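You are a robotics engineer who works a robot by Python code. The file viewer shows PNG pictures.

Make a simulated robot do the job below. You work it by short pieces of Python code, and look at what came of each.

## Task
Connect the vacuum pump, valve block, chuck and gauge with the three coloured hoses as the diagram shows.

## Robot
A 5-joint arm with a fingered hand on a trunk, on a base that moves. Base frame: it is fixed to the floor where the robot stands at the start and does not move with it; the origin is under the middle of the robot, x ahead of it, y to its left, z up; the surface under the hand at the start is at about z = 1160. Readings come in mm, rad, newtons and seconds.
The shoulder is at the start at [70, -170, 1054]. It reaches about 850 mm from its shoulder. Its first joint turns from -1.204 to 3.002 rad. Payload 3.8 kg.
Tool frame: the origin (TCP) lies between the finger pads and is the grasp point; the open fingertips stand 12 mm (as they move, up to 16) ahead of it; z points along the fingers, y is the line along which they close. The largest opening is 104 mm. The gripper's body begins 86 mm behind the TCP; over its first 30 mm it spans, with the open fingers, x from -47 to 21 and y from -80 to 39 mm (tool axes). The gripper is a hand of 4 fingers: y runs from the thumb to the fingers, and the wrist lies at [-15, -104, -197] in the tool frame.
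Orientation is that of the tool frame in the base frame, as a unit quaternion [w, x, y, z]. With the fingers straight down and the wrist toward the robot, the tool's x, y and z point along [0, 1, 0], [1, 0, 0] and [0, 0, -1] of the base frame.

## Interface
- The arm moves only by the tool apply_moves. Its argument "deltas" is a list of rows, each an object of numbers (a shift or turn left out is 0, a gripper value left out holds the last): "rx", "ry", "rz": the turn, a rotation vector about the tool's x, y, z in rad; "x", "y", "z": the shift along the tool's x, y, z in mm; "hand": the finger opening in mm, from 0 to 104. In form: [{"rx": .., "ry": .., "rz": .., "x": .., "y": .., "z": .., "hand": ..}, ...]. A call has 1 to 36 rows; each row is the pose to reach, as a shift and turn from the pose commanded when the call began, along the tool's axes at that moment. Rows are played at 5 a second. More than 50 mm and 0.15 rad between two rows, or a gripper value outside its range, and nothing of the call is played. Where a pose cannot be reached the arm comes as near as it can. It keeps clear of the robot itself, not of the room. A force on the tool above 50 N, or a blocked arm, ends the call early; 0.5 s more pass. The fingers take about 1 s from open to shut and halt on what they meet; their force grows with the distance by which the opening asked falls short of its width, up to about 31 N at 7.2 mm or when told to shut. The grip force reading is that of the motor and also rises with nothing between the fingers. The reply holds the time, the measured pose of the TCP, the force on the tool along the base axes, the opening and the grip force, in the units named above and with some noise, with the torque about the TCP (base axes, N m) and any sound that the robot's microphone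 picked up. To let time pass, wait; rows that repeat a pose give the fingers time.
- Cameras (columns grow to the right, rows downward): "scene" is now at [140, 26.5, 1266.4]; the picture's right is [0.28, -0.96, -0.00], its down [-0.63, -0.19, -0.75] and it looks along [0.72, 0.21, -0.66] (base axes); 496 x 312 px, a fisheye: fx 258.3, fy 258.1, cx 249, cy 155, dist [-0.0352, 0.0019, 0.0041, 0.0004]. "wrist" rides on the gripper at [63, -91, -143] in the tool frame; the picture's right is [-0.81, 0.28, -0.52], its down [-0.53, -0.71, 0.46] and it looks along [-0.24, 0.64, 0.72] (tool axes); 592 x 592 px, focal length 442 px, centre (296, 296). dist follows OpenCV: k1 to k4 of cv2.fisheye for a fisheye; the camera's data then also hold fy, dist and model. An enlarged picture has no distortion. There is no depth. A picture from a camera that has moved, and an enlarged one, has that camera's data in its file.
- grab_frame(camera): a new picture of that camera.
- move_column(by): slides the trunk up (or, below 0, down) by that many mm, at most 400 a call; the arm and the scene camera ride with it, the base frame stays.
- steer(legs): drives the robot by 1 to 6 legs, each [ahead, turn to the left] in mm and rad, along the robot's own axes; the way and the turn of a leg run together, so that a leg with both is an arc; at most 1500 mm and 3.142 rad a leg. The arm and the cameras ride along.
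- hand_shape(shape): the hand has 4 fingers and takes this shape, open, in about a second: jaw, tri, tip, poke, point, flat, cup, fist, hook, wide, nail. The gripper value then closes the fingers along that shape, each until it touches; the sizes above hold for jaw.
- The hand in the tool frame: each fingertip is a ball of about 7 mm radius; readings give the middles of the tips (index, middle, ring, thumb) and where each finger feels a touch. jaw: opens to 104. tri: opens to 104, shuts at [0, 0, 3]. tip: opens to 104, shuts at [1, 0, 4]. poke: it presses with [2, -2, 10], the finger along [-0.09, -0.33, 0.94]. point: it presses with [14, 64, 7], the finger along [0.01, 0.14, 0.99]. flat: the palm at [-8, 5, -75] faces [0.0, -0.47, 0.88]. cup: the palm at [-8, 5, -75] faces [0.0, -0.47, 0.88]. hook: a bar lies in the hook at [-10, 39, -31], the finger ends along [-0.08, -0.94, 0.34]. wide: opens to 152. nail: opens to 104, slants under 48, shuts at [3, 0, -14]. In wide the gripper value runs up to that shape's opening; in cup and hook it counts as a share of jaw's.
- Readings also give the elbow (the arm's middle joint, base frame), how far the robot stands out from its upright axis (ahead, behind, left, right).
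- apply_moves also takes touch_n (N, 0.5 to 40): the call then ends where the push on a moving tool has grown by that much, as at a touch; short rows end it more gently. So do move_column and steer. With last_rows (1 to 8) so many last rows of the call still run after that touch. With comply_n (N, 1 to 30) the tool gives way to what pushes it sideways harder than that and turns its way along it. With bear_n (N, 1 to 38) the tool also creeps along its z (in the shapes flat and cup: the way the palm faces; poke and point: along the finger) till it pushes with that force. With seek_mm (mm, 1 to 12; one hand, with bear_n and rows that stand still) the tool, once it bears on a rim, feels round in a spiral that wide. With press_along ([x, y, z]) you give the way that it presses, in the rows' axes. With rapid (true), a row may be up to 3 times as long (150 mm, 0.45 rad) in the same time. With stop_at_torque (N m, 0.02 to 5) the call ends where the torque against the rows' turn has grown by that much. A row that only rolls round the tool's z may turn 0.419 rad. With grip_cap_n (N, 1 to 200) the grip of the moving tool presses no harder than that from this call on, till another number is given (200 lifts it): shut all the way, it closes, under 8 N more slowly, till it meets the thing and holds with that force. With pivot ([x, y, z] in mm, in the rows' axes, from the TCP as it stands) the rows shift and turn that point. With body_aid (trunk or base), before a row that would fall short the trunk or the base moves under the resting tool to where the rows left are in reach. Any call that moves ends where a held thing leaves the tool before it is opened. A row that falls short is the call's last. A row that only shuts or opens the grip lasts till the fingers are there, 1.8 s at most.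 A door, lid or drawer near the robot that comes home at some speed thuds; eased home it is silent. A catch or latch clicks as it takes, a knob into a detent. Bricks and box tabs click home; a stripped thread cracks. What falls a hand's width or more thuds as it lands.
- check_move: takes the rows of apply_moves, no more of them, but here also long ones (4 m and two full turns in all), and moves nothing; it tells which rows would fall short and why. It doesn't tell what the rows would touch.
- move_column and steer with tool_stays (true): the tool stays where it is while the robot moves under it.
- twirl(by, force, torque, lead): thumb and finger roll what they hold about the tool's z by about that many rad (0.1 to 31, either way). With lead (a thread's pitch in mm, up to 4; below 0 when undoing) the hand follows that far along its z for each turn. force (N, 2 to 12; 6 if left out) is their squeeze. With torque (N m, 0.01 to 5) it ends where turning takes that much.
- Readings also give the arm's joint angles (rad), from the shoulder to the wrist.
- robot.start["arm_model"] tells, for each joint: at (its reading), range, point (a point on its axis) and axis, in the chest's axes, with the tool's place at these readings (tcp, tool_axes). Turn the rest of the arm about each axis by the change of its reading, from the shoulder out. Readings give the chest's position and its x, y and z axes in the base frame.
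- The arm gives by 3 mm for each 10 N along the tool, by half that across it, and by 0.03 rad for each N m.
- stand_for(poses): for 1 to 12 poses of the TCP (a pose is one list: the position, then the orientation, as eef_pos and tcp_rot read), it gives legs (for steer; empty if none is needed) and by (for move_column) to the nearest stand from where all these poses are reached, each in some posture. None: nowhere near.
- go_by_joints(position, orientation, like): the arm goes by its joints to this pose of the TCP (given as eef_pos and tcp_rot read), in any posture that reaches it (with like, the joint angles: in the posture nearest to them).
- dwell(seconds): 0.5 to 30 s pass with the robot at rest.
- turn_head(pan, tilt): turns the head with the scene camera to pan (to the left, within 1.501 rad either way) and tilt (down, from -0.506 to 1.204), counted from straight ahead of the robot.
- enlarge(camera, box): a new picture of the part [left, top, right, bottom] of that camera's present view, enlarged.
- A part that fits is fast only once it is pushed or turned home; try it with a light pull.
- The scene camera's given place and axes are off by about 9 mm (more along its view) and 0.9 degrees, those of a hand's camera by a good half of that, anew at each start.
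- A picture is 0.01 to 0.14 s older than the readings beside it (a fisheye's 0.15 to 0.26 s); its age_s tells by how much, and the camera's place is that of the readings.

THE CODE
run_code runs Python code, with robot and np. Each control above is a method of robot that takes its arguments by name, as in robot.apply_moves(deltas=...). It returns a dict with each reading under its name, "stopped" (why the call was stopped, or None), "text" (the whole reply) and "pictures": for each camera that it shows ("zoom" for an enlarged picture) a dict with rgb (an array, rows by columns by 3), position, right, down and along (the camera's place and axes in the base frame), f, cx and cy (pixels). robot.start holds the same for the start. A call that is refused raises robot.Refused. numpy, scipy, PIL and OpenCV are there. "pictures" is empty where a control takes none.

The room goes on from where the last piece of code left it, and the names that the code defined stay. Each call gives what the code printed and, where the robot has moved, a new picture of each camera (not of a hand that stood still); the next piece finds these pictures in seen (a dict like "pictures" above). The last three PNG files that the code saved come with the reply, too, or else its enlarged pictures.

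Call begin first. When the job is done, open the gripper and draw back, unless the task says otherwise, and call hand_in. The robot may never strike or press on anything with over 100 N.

Request:
begin()

```text
The code runs in /workdir/runs/start0.
time_s: 0.0
eef_pos: [586.9, -118.6, 1321.0]
tcp_rot: [0.0, 0.707, 0.707, 0.0]
ft_force: [0.8, -0.6, -0.1]
moment: [-0.01, 0.0, -0.02]
gripper_width: 103.9
grip_force: 0.1
shape: jaw
fingertips: [[5.6, 58.0, 2.6], [-11.3, 59.0, 4.7], [-27.5, 58.8, -0.3], [-0.9, -58.6, 2.1]]
joint angles: [2.218, -0.059, 0.0, 0.433, 0.0, -2.005, 0.059]
elbow: [322.9, -149.5, 1282.9]
trunk travel left (down, up): [-507.0, 433.0]
robot x, y, heading: [-1.1, -0.8, 0.001]
stands out: [662.0, 272.0, 309.0, 309.0]
chest position: [-0.1, -0.3, 1053.5]
chest axes: [[1.0, 0.0, -0.0001], [0.0, 1.0, 0.0001], [0.0001, -0.0001, 1.0]]
head pan, tilt: [0.288, 0.721]
at 0 s; pictures: scene, wrist
```

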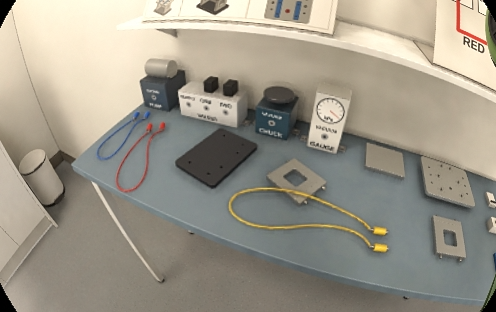

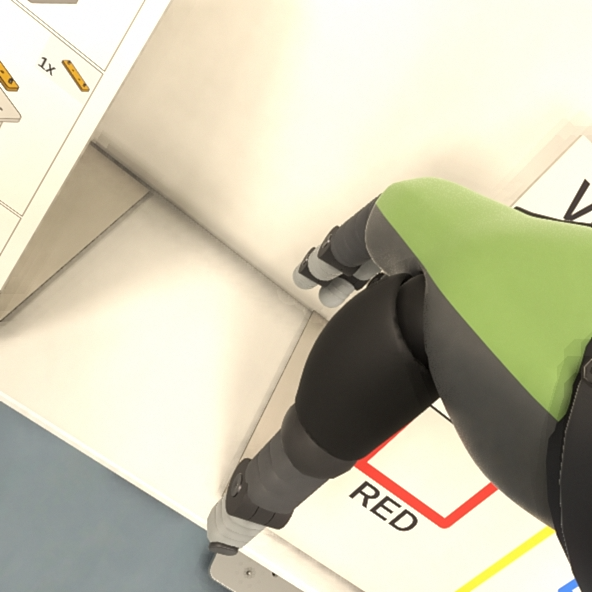

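```python
import json
for k,v in robot.start.items():
    if k=='pictures':
        for c,p in v.items():
            print(c,{a:(b if a!='rgb' else b.shape) for a,b in p.items()})
    else: print(k,v)
r=robot.enlarge(camera='scene',box=[120,40,370,170])
r=robot.enlarge(camera='scene',box=[80,90,210,210])
r=robot.enlarge(camera='scene',box=[210,150,410,280])
```

```text
stopped None
text time_s: 0.0
eef_pos: [586.9, -118.6, 1321.0]
tcp_rot: [0.0, 0.707, 0.707, 0.0]
ft_force: [0.8, -0.6, -0.1]
moment: [-0.01, 0.0, -0.02]
gripper_width: 103.9
grip_force: 0.1
shape: jaw
fingertips: [[5.6, 58.0, 2.6], [-11.3, 59.0, 4.7], [-27.5, 58.8, -0.3], [-0.9, -58.6, 2.1]]
joint angles: [2.218, -0.059, 0.0, 0.433, 0.0, -2.005, 0.059]
elbow: [322.9, -149.5, 1282.9]
trunk travel left (down, up): [-507.0, 433.0]
robot x, y, heading: [-1.1, -0.8, 0.001]
stands out: [662.0, 272.0, 309.0, 309.0]
chest position: [-0.1, -0.3, 1053.5]
chest axes: [[1.0, 0.0, -0.0001], [0.0, 1.0, 0.0001], [0.0001, -0.0001, 1.0]]
head pan, tilt: [0.288, 0.721]
time_s 0.0
eef_pos [586.9, -118.6, 1321.0]
tcp_rot [0.0, 0.707, 0.707, 0.0]
ft_force [0.8, -0.6, -0.1]
moment [-0.01, 0.0, -0.02]
gripper_width 103.9
grip_force 0.1
shape jaw
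fingertips [[5.6, 58.0, 2.6], [-11.3, 59.0, 4.7], [-27.5, 58.8, -0.3], [-0.9, -58.6, 2.1]]
joint angles [2.218, -0.059, 0.0, 0.433, 0.0, -2.005, 0.059]
elbow [322.9, -149.5, 1282.9]
trunk travel left (down, up) [-507.0, 433.0]
robot x, y, heading [-1.1, -0.8, 0.001]
stands out [662.0, 272.0, 309.0, 309.0]
chest position [-0.1, -0.3, 1053.5]
chest axes [[1.0, 0.0, -0.0001], [0.0, 1.0, 0.0001], [0.0001, -0.0001, 1.0]]
head pan, tilt [0.288, 0.721]
scene {'position': array([ 140. ,   26.5, 1266.4]), 'right': array([ 2.836e-01, -9.589e-01, -1.000e-04]), 'down': array([-0.6329, -0.1871, -0.7513]), 'along': array([ 0.7204,  0.2131, -0.66  ]), 'f': 258.3, 'cx': 249.0, 'cy': 155.0, 'fy': 258.1, 'dist': array([-0.0352,  0.0019,  0.0041,  0.0004]), 'model': 'fisheye', 'age_s': 0.246, 'rgb': (312, 496, 3)}
wrist {'position': array([ 496.3,  -57.4, 1463.6]), 'right': array([ 0.2754, -0.8112,  0.5158]), 'down': array([-0.7137, -0.532 , -0.4556]), 'along': array([ 0.6439, -0.2426, -0.7256]), 'f': 441.7, 'cx': 296.0, 'cy': 296.0, 'age_s': 0.036, 'rgb': (592, 592, 3)}
arm_model {'at': [2.21814, -0.05864, 0.0, 0.43284, 0.0, -2.00503, 0.05864], 'range': [[-1.15192, 2.96706], [-0.40143, 2.56563], [0.0, 0.0], [0.03491, 2.51327], [0.0, 0.0], [-2.00713, 2.00713], [-3.00197, 3.00197]], 'point': [[69.9, -100.3, 0.1], [69.9, -169.5, 0.1], [151.1, -163.5, 61.4], [322.4, -149.5, 228.1], [391.2, -144.0, 294.1], [481.8, -133.7, 463.9], [514.9, -133.7, 420.0]], 'axis': [[0.0, -1.0, 0.0001], [0.6031, -0.0001, -0.7977], [0.0, 0.0, 0.0], [0.0468, -0.9983, 0.0355], [0.0, 0.0, 0.0], [0.0468, -0.9983, 0.0355], [0.6019, -0.0002, -0.7986]], 'slides': [False, False, False, False, False, False, False], 'tcp': [586.3, -118.7, 266.7], 'tool_axes': [[0.0001, 1.0, -0.0002], [1.0, -0.0001, 0.0001], [0.0001, -0.0002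, -1.0]]}
at 0 s; pictures: 002_zoom.png, 003_zoom.png, 004_zoom.png
```

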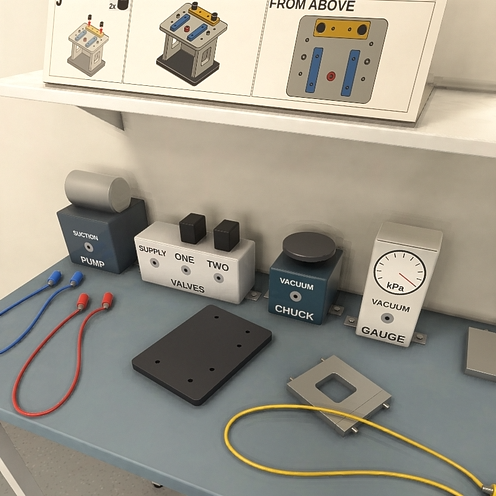

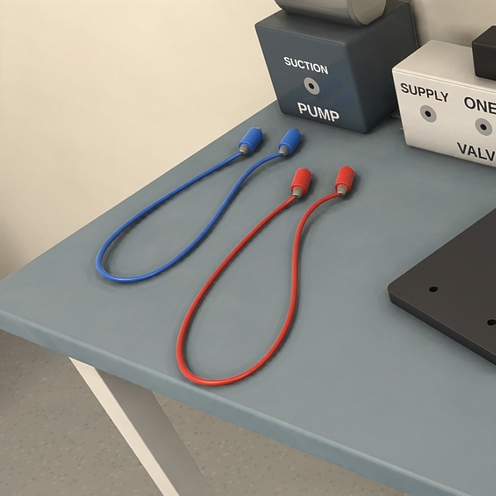

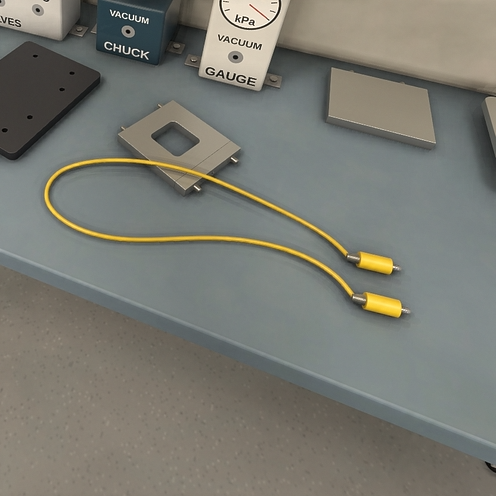

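```python
r=robot.turn_head(pan=-0.3,tilt=0.3)
print(r['text'])
```

```text
time_s: 1.4
eef_pos: [586.9, -118.6, 1321.0]
tcp_rot: [0.0, 0.707, 0.707, 0.0]
ft_force: [-0.4, -0.5, -0.6]
moment: [-0.02, 0.0, 0.03]
gripper_width: 103.9
grip_force: 0.0
shape: jaw
fingertips: [[5.6, 58.0, 2.6], [-11.3, 59.0, 4.7], [-27.5, 58.8, -0.3], [-0.9, -58.6, 2.1]]
joint angles: [2.218, -0.059, 0.0, 0.433, 0.0, -2.005, 0.059]
elbow: [322.9, -149.5, 1282.9]
trunk travel left (down, up): [-507.0, 433.0]
robot x, y, heading: [-1.1, -0.8, 0.001]
stands out: [662.0, 272.0, 309.0, 309.0]
chest position: [-0.1, -0.3, 1053.5]
chest axes: [[1.0, 0.0, -0.0001], [0.0, 1.0, 0.0001], [0.0001, -0.0001, 1.0]]
head pan, tilt: [-0.3, 0.302]
at 1 s; pictures: scene, wrist
```

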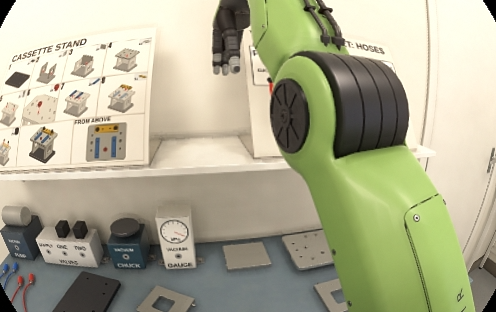

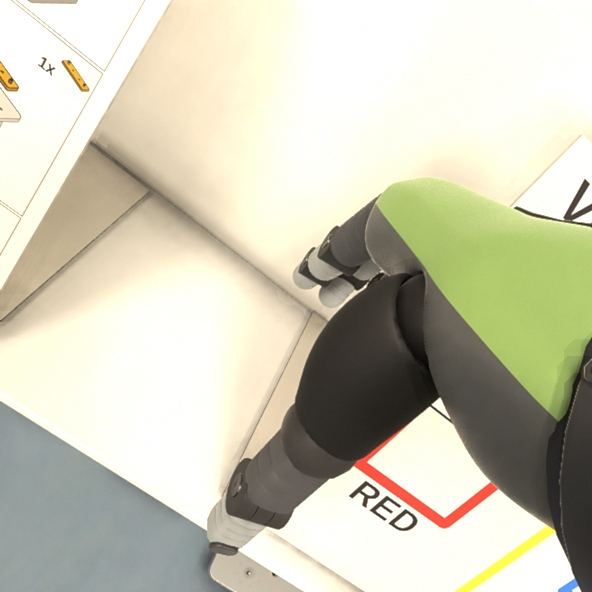

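```python
import cv2, math
from PIL import Image
from scipy.spatial.transform import Rotation as Rot
from scipy.optimize import least_squares
np.set_printoptions(precision=3,suppress=True,linewidth=150)
def save(name,rgb): Image.fromarray(np.asarray(rgb).astype(np.uint8)).save(name)
ims=[]
for pan,tilt in [(1.45,0.6),(-1.45,0.6),(0.0,1.1),(0.5,0.7)]:
    r=robot.turn_head(pan=pan,tilt=tilt)
    p=robot.grab_frame(camera='scene')['pictures']['scene']
    ims.append(p['rgb'])
save('around.png',np.vstack([np.hstack(ims[:2]),np.hstack(ims[2:])]))
print(r.keys())
```

```text
dict_keys(['stopped', 'text', 'time_s', 'eef_pos', 'tcp_rot', 'ft_force', 'moment', 'gripper_width', 'grip_force', 'shape', 'fingertips', 'joint angles', 'elbow', 'trunk travel left (down, up)', 'robot x, y, heading', 'stands out', 'chest position', 'chest axes', 'head pan, tilt', 'pictures'])
at 10 s; pictures: scene, wrist, around.png
```

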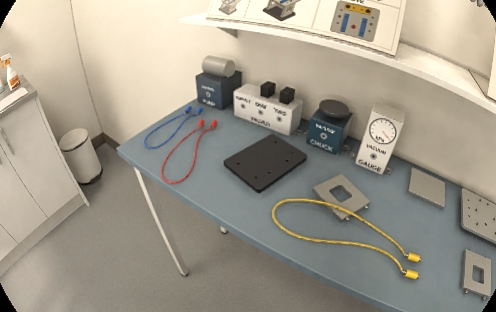

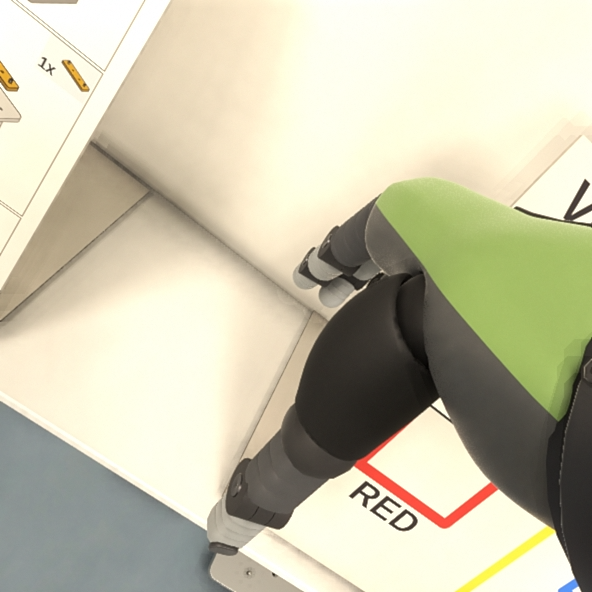

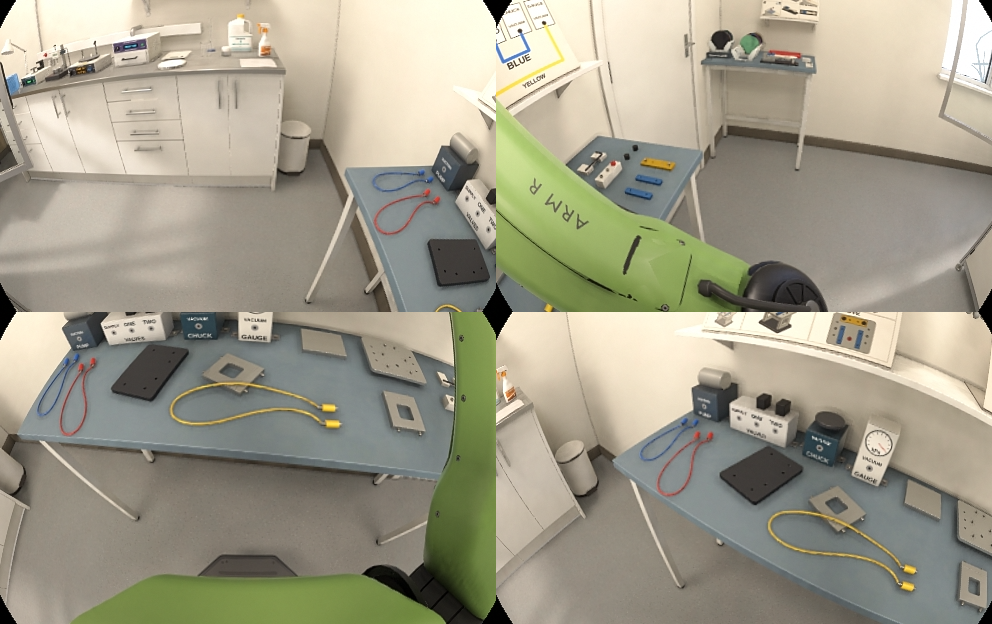

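```python
SN={}
def ray(p,u,v):
    x=(u-p['cx'])/p['f']; y=(v-p['cy'])/p.get('fy',p['f'])
    if p.get('model')=='fisheye':
        td=math.hypot(x,y); k=p['dist']; t=td
        for _ in range(20):
            t=td/(1+k[0]*t**2+k[1]*t**4+k[2]*t**6+k[3]*t**8)
        s=math.sin(t)/max(td,1e-9); d=np.array([x*s,y*s,math.cos(t)])
    else: d=np.array([x,y,1.0])
    w=d[0]*np.array(p['right'])+d[1]*np.array(p['down'])+d[2]*np.array(p['along'])
    return np.array(p['position'],float), w/np.linalg.norm(w)
def proj(p,X):
    D=np.array(X,float)-p['position']; c=np.array([D@p['right'],D@p['down'],D@p['along']])
    if p.get('model')=='fisheye':
        r=math.hypot(c[0],c[1]); t=math.atan2(r,c[2]); k=p['dist']
        td=t*(1+k[0]*t**2+k[1]*t**4+k[2]*t**6+k[3]*t**8)
        return np.array([p['cx']+p['f']*td*c[0]/max(r,1e-9),p['cy']+p['fy']*td*c[1]/max(r,1e-9)])
    return np.array([p['cx']+p['f']*c[0]/c[2],p['cy']+p.get('fy',p['f'])*c[1]/c[2]])
def onplane(p,u,v,val,ax=2):
    o,d=ray(p,u,v); return o+d*(val-o[ax])/d[ax]
def tri(obs):
    A=np.zeros((3,3));b=np.zeros(3)
    rs=[ray(p,u,v) for p,u,v in obs]
    for o,d in rs:
        M=np.eye(3)-np.outer(d,d);A+=M;b+=M@o
    X=np.linalg.solve(A,b)
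    return X,[round(float(np.linalg.norm(np.cross(X-o,d))),1) for o,d in rs]
def zoom(name,box,cam='scene'):
    r=robot.enlarge(camera=cam,box=[int(round(b)) for b in box]); p=r['pictures']['zoom']; SN[name]=p; return p
def zoomat(name,X,half=42,cam='scene'):
    p=robot.grab_frame(camera=cam)['pictures'][cam]; u,v=proj(p,X)
    H,W=p['rgb'].shape[:2]
    u=min(max(u,half),W-half); v=min(max(v,half),H-half)
    return zoom(name,[u-half,v-half,u+half,v+half],cam)
def mosaic(fn,names,n=2):
    ims=[SN[k]['rgb'] if isinstance(k,str) else k for k in names]
    h=max(i.shape[0] for i in ims);w=max(i.shape[1] for i in ims)
    rows=(len(ims)+n-1)//n
    M=np.zeros((rows*h,min(n,len(ims))*w,3),np.uint8)
    for j,i in enumerate(ims): M[(j//n)*h:(j//n)*h+i.shape[0],(j%n)*w:(j%n)*w+i.shape[1]]=i
    save(fn,M)
SN['s0']=robot.grab_frame(camera='scene')['pictures']['scene']
zoom('a1',[170,55,290,175]);zoom('a2',[290,90,410,210]);zoom('a3',[360,220,444,304])
print({k:v for k,v in SN['a1'].items() if k!='rgb'})
AM=robot.start['arm_model']
JI=[0,1,3,5,6]
def fk(q,full=False):
    # chest frame
    R=np.eye(3);t=np.zeros(3);pts=[]
    for j in range(7):
        ax=np.array(AM['axis'][j]);pt=np.array(AM['point'][j])
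        pts.append(R@pt+t)
        if j in JI:
            Rj=Rot.from_rotvec(ax/np.linalg.norm(ax)*(q[j]-AM['at'][j])).as_matrix()
            t=t+R@(pt-Rj@pt);R=R@Rj
    P=R@np.array(AM['tcp'])+t; Rt=R@np.array(AM['tool_axes']).T
    return (P,Rt,pts) if full else (P,Rt)
P,Rt,pts=fk([0]*7,True);print(P,Rt,np.array(pts))
```

```text
{'position': array([ 133.2,   45.3, 1268.4]), 'right': array([ 0.479, -0.878, -0.   ]), 'down': array([-0.565, -0.308, -0.765]), 'along': array([ 0.671,  0.367, -0.644]), 'f': 977.8, 'cx': 329.2, 'cy': 417.2, 'age_s': 0.229}
[  34.547 -154.482 -843.277] [[ 0.     0.799 -0.602]
 [ 1.    -0.    -0.   ]
 [-0.    -0.602 -0.799]] [[  69.9   -100.3      0.1  ]
 [  69.894 -169.5      0.111]
 [  69.824 -169.489 -101.806]
 [  99.494 -169.454 -339.395]
 [  69.84  -169.529 -430.171]
 [  69.805 -169.52  -622.905]
 [  69.811 -169.512 -677.885]]
at 10 s; pictures: 017_zoom.png, 018_zoom.png, 019_zoom.png
```

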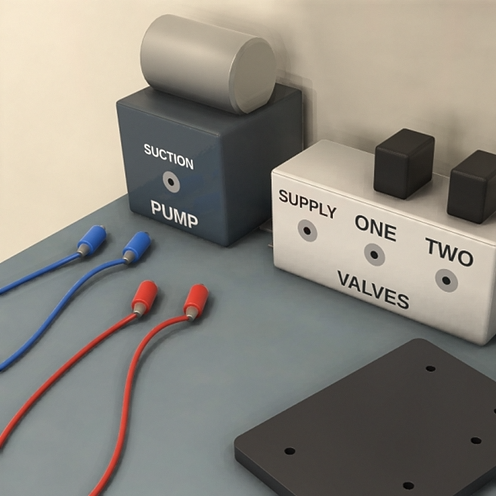

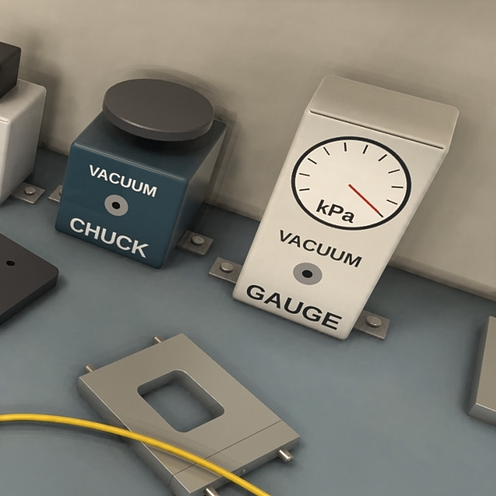

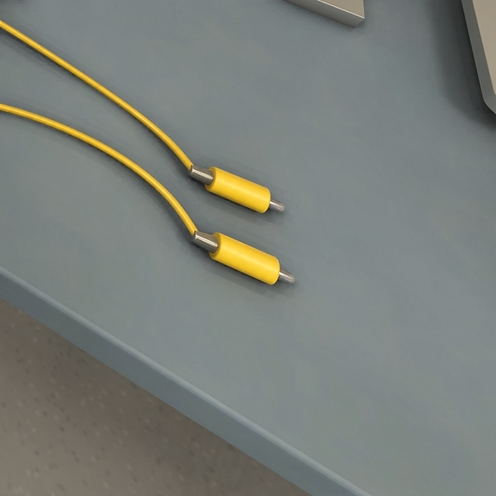

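```python
def brief(r):
    print({k:r[k] for k in ['stopped','time_s','eef_pos','tcp_rot','ft_force','moment','gripper_width','grip_force','joint angles','robot x, y, heading','chest position'] if k in r})
    ex=[l for l in r['text'].split('\n') if not any(l.startswith(s) for s in ['time_s','eef_pos','tcp_rot','ft_force','moment','gripper_width','grip_force','shape','fingertips','joint angles','elbow','trunk travel','robot x','stands out','chest ','head pan'])]
    if ex: print('  >>',' | '.join(ex))
r=robot.steer(legs=[[-300,0]]);brief(r)
r=robot.turn_head(pan=0.45,tilt=0.55)
```

```text
{'stopped': None, 'time_s': 12.2, 'eef_pos': [283.6, -117.2, 1320.7], 'tcp_rot': [0.0, 0.706, 0.708, 0.0], 'ft_force': [0.2, 0.4, 1.2], 'moment': [0.0, -0.02, 0.03], 'gripper_width': 103.9, 'grip_force': 0.0, 'joint angles': [2.218, -0.059, 0.0, 0.433, 0.0, -2.005, 0.059], 'robot x, y, heading': [-301.6, -0.7, 0.0], 'chest position': [-302.9, -0.4, 1055.3]}
at 13 s; pictures: scene, wrist
```

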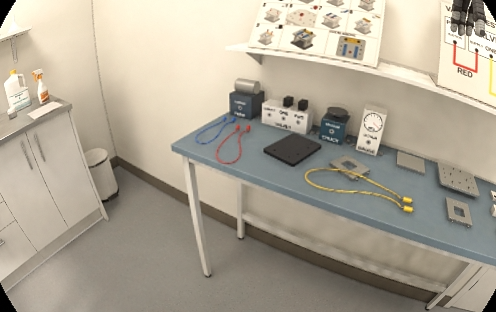

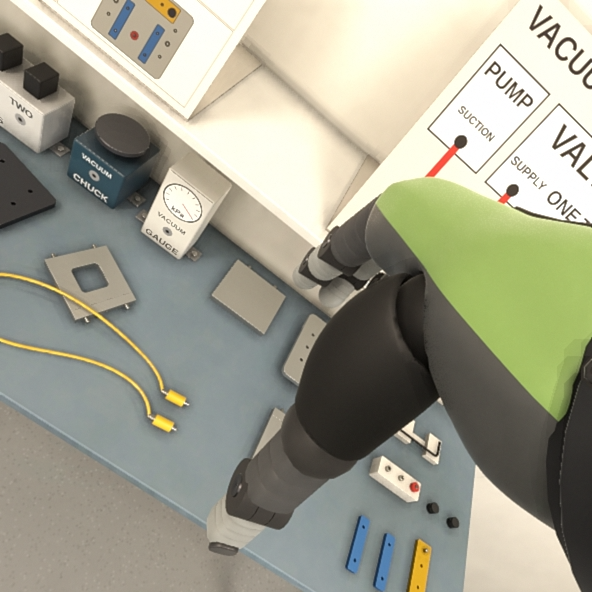

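```python
SN['s1']=robot.grab_frame(camera='scene')['pictures']['scene']
SN['w1']=robot.grab_frame(camera='wrist')['pictures']['wrist']
zoom('b1',[215,70,305,160]);zoom('b2',[305,90,395,180]);zoom('b3',[360,160,444,244])
```

```text
at 13 s; pictures: 025_zoom.png, 026_zoom.png, 027_zoom.png
```

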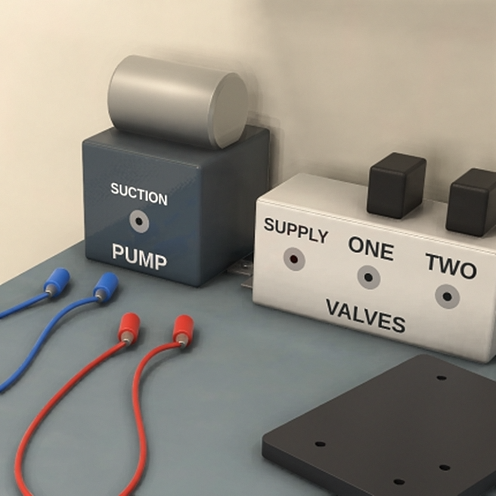

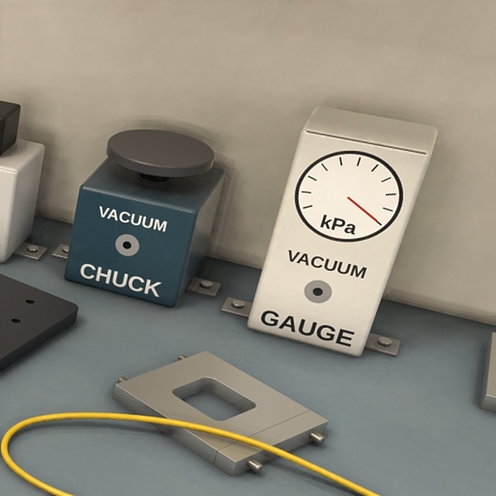

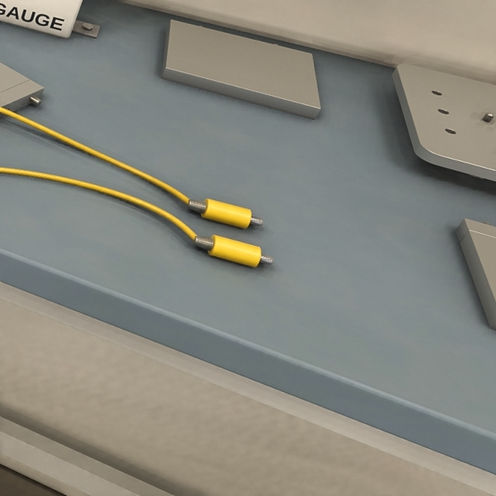

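```python
pts={'pump':[('a1',171,182),('b1',139,221)],'supply':[('a1',307.5,230.5),('b1',294,259)],'one':[('a1',374,254.5),('b1',368.5,277)],'two':[('a1',446,280.5),('b1',447.5,296.5)],
'chuck':[('a2',116,205.5),('b2',127,244.5)],'gauge':[('a2',307,273.5),('b2',317.5,291.5)],
'blue1':[('a1',93,238),('b1',58,279)],'blue2':[('a1',139,243),('b1',107,284)],'red1':[('a1',145,295),('b1',129,325)],'red2':[('a1',197,298),('b1',183,327)],
'y1tip':[('a3',284,208),('b3',262,222)],'y1rear':[('a3',192,171),('b3',189,204)],'y2tip':[('a3',295,280),('b3',272,261)],'y2rear':[('a3',195,237),('b3',196,241)],
'gaugeBL':[('a2',233,297),('b2',248,326)],'gaugeBR':[('a2',345,339),('b2',361,356)],'gaugeTL':[('a2',307,110),('b2',304,131)],'gaugeTR':[('a2',447,148),('b2',432,154)],'chuckBL':[('a2',55,230),('b2',65,278)],'chuckBR':[('a2',160,268),('b2',172,308)],
'pumpBR':[('a1',227,247),('b1',196,288)],'valveBL':[('a1',274,264),('b1',253,303)],'plateL':[('a1',235,440),('b1',262,436)],'plateT':[('a1',417,338),('b1',425,355)]}
W={}
for k,o in pts.items():
    X,e=tri([(SN[n],u,v) for n,u,v in o]);W[k]=X;print(k,X.round(0),e)
```

```text
pump [716. 510. 901.] [0.8, 0.8]
supply [706. 376. 897.] [0.7, 0.7]
one [699. 316. 897.] [0.7, 0.7]
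two [694. 256. 895.] [0.7, 0.7]
chuck [681. 126. 894.] [0.4, 0.4]
gauge [672. -13. 889.] [0.2, 0.2]
blue1 [659. 552. 866.] [0.6, 0.6]
blue2 [676. 518. 862.] [0.9, 0.9]
red1 [613. 465. 864.] [0.3, 0.3]
red2 [631. 431. 862.] [0.3, 0.3]
y1tip [ 445. -179.  853.] [0.5, 0.5]
y1rear [ 445. -134.  852.] [0.4, 0.4]
y2tip [ 405. -180.  853.] [0.8, 0.8]
y2rear [ 405. -135.  852.] [0.1, 0.1]
gaugeBL [672.  27. 850.] [0.2, 0.2]
gaugeBR [669. -52. 846.] [0.6, 0.6]
gaugeTL [ 684.   24. 1002.] [0.5, 0.5]
gaugeTR [ 679.  -56. 1000.] [0.6, 0.6]
chuckBL [681. 169. 854.] [0.5, 0.5]
chuckBR [688.  83. 843.] [0.0, 0.0]
pumpBR [721. 463. 851.] [0.5, 0.5]
valveBL [713. 412. 852.] [1.7, 1.7]
plateL [505. 315. 866.] [0.2, 0.2]
plateT [657. 259. 867.] [1.8, 1.8]
at 13 s; pictures: none, as the robot has not moved
```

```python
r=robot.steer(legs=[[0,-0.5]]);brief(r)
r=robot.turn_head(pan=0.2,tilt=0.0)
SN['s2']=robot.grab_frame(camera='scene')['pictures']['scene']
ims=[]
for sh in ['tri','tip','nail']:
    r=robot.hand_shape(shape=sh);print(sh,r['fingertips'],r['gripper_width'])
    for w in [40,14]:
        r=robot.apply_moves(deltas=[{'hand':w}]*2);print(w,r['fingertips'],r['gripper_width'],r['grip_force'])
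    ims.append(r['pictures']['wrist']['rgb'])
mosaic('shapes.png',ims,3)
```

```text
{'stopped': None, 'time_s': 15.2, 'eef_pos': [152.6, -390.3, 1321.0], 'tcp_rot': [0.0, 0.863, 0.506, 0.0], 'ft_force': [0.7, 0.0, 0.0], 'moment': [-0.01, -0.01, 0.0], 'gripper_width': 103.9, 'grip_force': 0.0, 'joint angles': [2.217, -0.058, 0.0, 0.436, 0.0, -2.007, 0.058], 'robot x, y, heading': [-303.1, 0.1, -0.508], 'chest position': [-301.3, -0.1, 1054.7]}
tri [[8.4, 57.8, 3.2], [-9.1, 58.9, 3.6], [-25.0, -6.8, -50.5], [-0.9, -58.6, 2.1]] 101.9
40 [[9.5, 26.9, 3.7], [-8.8, 26.5, 3.2], [-24.6, -7.1, -55.0], [-0.2, -27.2, 2.8]] 40.0 0.1
14 [[9.0, 14.0, 3.8], [-8.6, 14.4, 4.5], [-24.6, -7.1, -55.0], [0.6, -15.6, 2.9]] 13.7 0.0
Traceback (most recent call last):
  File "code8", line 10, in <module>
    ims.append(r['pictures']['wrist']['rgb'])
               ~~~~~~~~~~~~~^^^^^^^^^
KeyError: 'wrist'
at 21 s; pictures: scene, wrist
```

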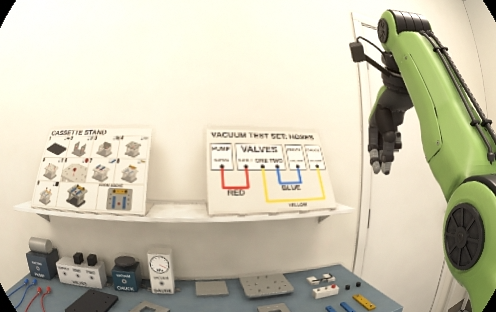

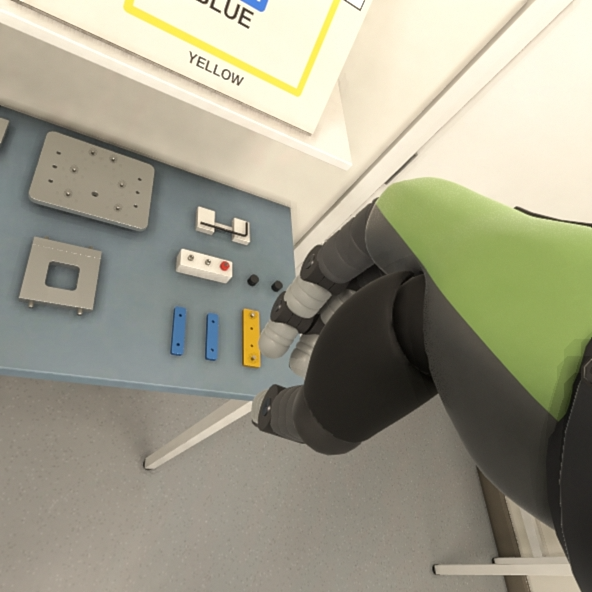

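```python
def grab(c): return robot.grab_frame(camera=c)['pictures'][c]
zoom('diag',[200,105,345,250])
zoom('h_tri',[330,90,440,200])
ims=[grab('wrist')['rgb']]
for sh in ['tip']:
    r=robot.hand_shape(shape=sh);print(sh,r['fingertips'],r['gripper_width'])
    for w in [40,14]:
        r=robot.apply_moves(deltas=[{'hand':w}]*2);print(w,r['fingertips'],r['gripper_width'],r['grip_force'])
    ims.append(grab('wrist')['rgb'])
zoom('h_tip',[330,90,440,200])
mosaic('shapes.png',ims+['h_tri','h_tip'],2)
save('diag.png',cv2.resize(SN['diag']['rgb'],None,fx=2,fy=2,interpolation=cv2.INTER_CUBIC))
```

```text
tip [[1.5, 58.1, 3.1], [-9.3, -4.7, -44.6], [-24.6, -7.1, -55.0], [0.2, -59.7, 1.8]] 98.7
40 [[-0.1, 26.5, 4.4], [-8.0, -4.4, -47.5], [-24.6, -7.1, -55.0], [0.0, -27.1, 2.5]] 38.1 0.0
14 [[0.8, 8.5, 2.9], [-8.5, -3.9, -48.3], [-25.3, -7.2, -56.2], [-0.5, -10.7, 1.8]] 13.0 0.2
at 25 s; pictures: scene, wrist, shapes.png, diag.png
```

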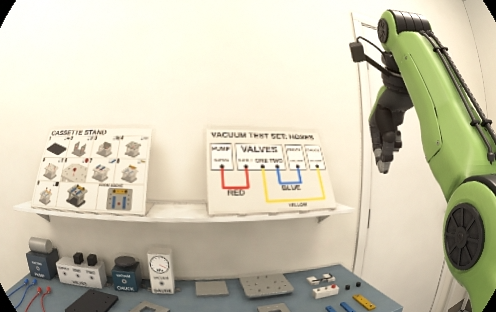

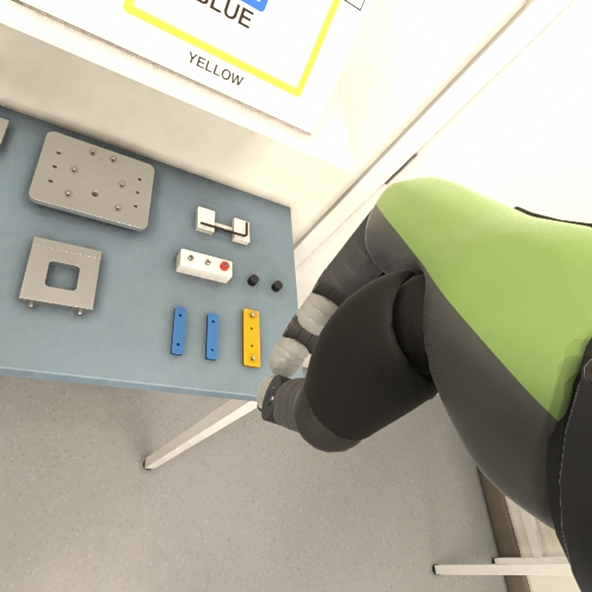

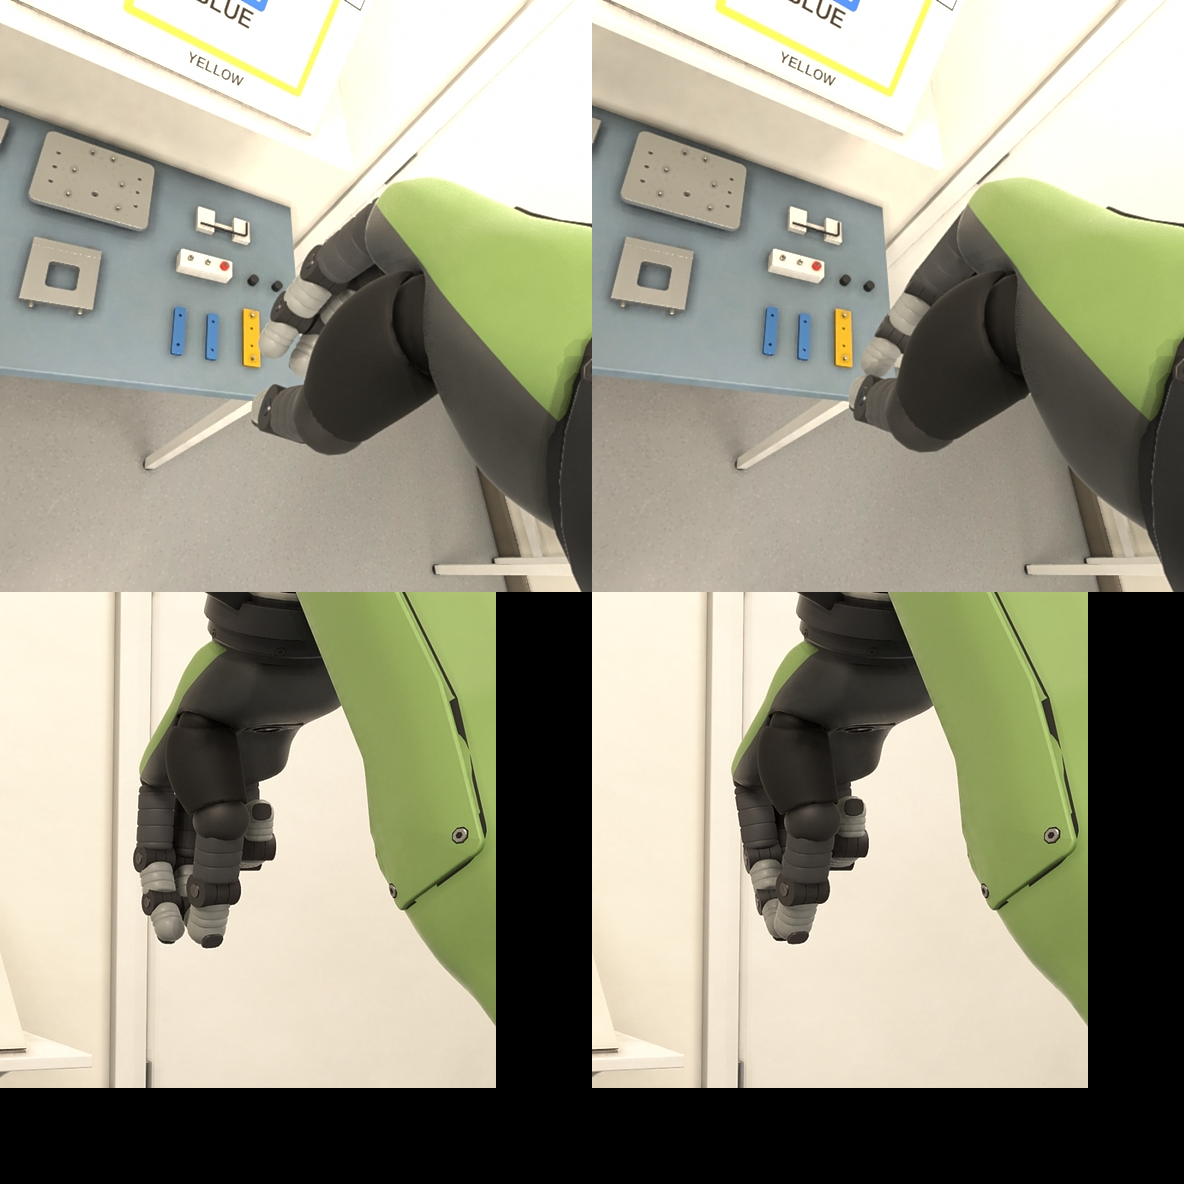

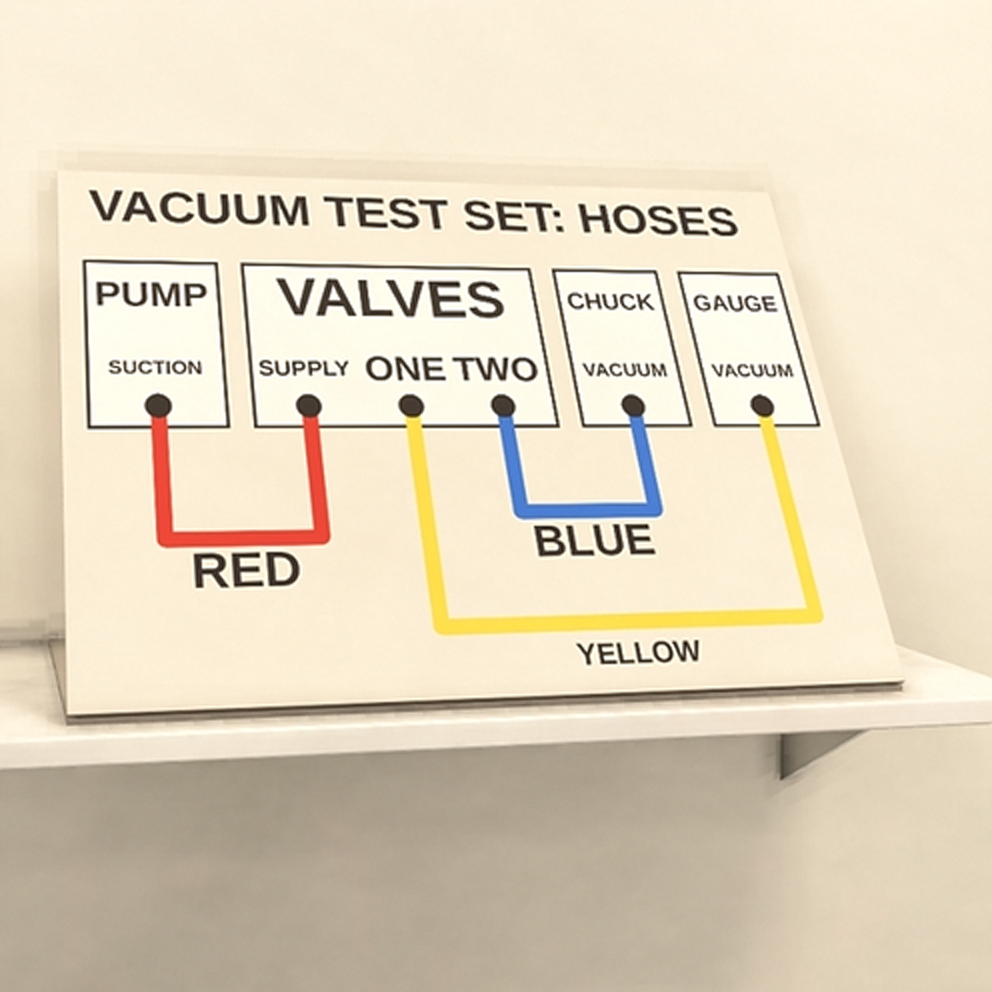

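```python
SN['w2']=grab('wrist')
zoom('c1',[0,180,132,312]);zoom('c2',[260,180,392,312]); zoom('c3',[100,190,222,312])
save('s01.png',np.vstack([cv2.resize(SN[k]['rgb'],None,fx=2,fy=2,interpolation=cv2.INTER_CUBIC) for k in ['s0','s1']]))
mosaic('c.png',['c1','c2','c3'],2)
```

```text
at 25 s; pictures: s01.png, c.png
```

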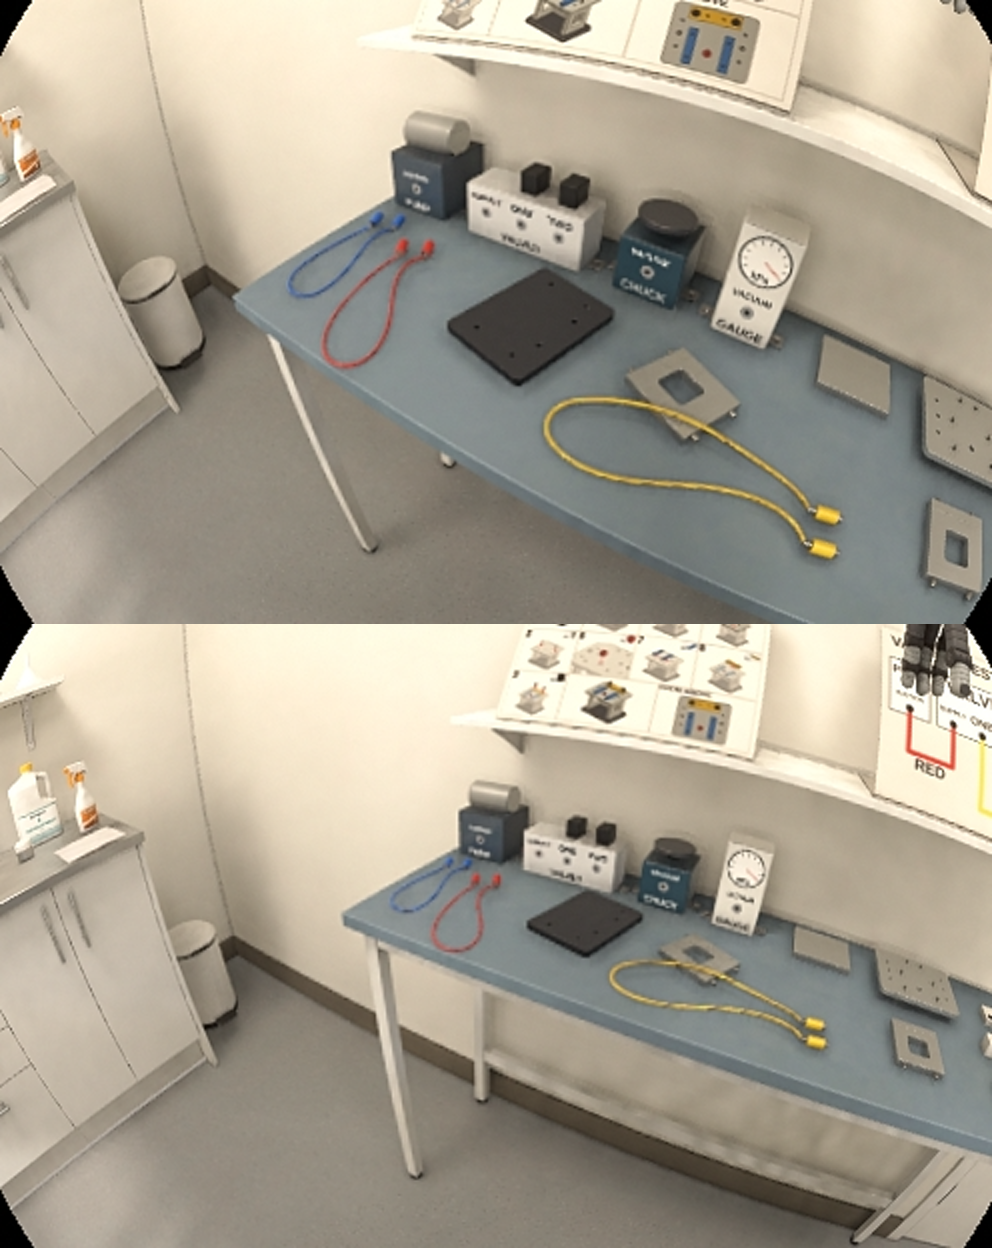

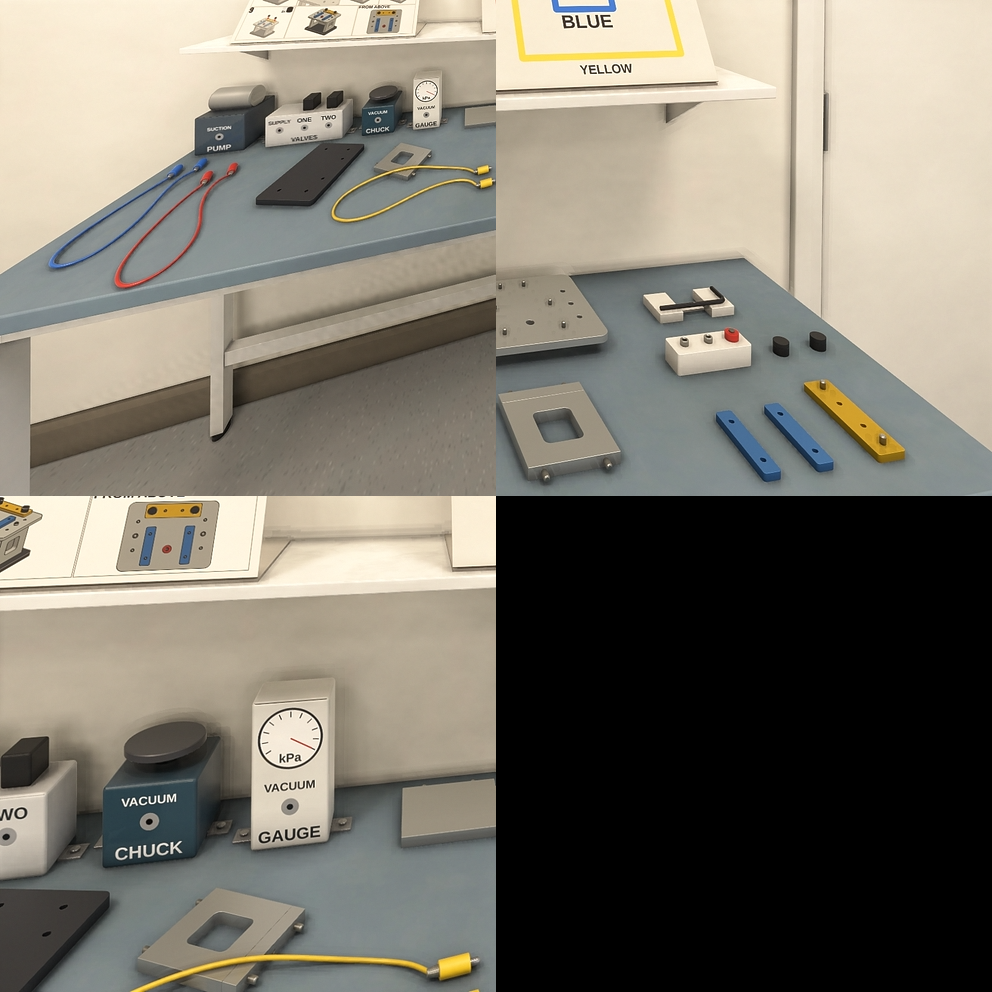

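```python
print('shelf L',tri([(SN['s0'],179.5,21),(SN['s1'],226,(719-624)/2),(SN['c1'],181,49)]))
print('shelf R',tri([(SN['w2'],350,165),(SN['c2'],775-496,87)]))
print('table FL',tri([(SN['s0'],117,148),(SN['s1'],171,(915-624)/2)]))
print('table BR',tri([(SN['w2'],290,207),(SN['c2'],743-496,257)]))
for u,v in [(234,296),(400,400),(600,530),(770,618)]:
    print('edge',onplane(SN['s0'],u/2,v/2,850))
for u,v in [(359,42),(600,76),(800,118),(980,200)]:
    print('shelf edge',onplane(SN['s0'],u/2,v/2,1160))
print('shelf c3',onplane(SN['c3'],0,600-496,1160),onplane(SN['c3'],495,575-496,1160))
X=onplane(SN['c3'],0,600-496,1160);print(onplane(SN['c3'],0,613-496,X[0],0))
print('bracket',tri([(SN['s0'],474/2,75/2),(SN['s1'],524/2,(754-624)/2),(SN['c1'],269,60)]))
print('leg',tri([(SN['s0'],371/2,551/2),(SN['s1'],417/2,(1177-624)/2)]))
print('wallbase',onplane(SN['c3'],400,780-496,850),onplane(SN['c3'],235,800-496,850))
print('cabinet corner',tri([(SN['s0'],179/2,412/2),(SN['s1'],217/2,(1064-624)/2)]))
print('gauge',tri([(SN['a2'],307,273.5),(SN['b2'],317.5,291.5),(SN['c3'],289.5,806.5-496)]))
print('chuck',tri([(SN['a2'],116,205.5),(SN['b2'],127,244.5),(SN['c3'],149.5,822-496)]))
```

```text
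shelf L (array([ 624.799,  520.105, 1162.843]), [4.2, 5.0, 9.1])
shelf R (array([ 501.183, -639.477, 1156.944]), [3.2, 3.2])
table FL (array([413.296, 631.63 , 849.262]), [2.0, 2.0])
table BR (array([ 712.082, -770.4  ,  839.298]), [0.4, 0.4])
edge [413.996 633.995 850.   ]
edge [388.922 303.695 850.   ]
edge [347.441  59.632 850.   ]
edge [ 320.099 -119.194  850.   ]
shelf edge [ 630.943  520.828 1160.   ]
shelf edge [ 570.833  181.716 1160.   ]
shelf edge [ 600.93     0.443 1160.   ]
shelf edge [ 570.97  -183.879 1160.   ]
shelf c3 [ 592.828  234.095 1160.   ] [ 545.834 -204.956 1160.   ]
[ 592.828  234.109 1148.4  ]
bracket (array([ 798.561,  454.357, 1073.637]), [5.0, 4.2, 7.1])
leg (array([429.174, 584.914,   6.74 ]), [0.7, 0.7])
wallbase [ 766.573 -127.585  850.   ] [781.616  67.641 850.   ]
cabinet corner (array([ 411.538, 1454.732,   33.306]), [0.5, 0.5])
gauge (array([639.519,  -7.843, 907.814]), [3.4, 4.3, 4.2])
chuck (array([653.027, 125.117, 908.997]), [4.0, 3.4, 5.1])
at 25 s; pictures: none, as the robot has not moved
```

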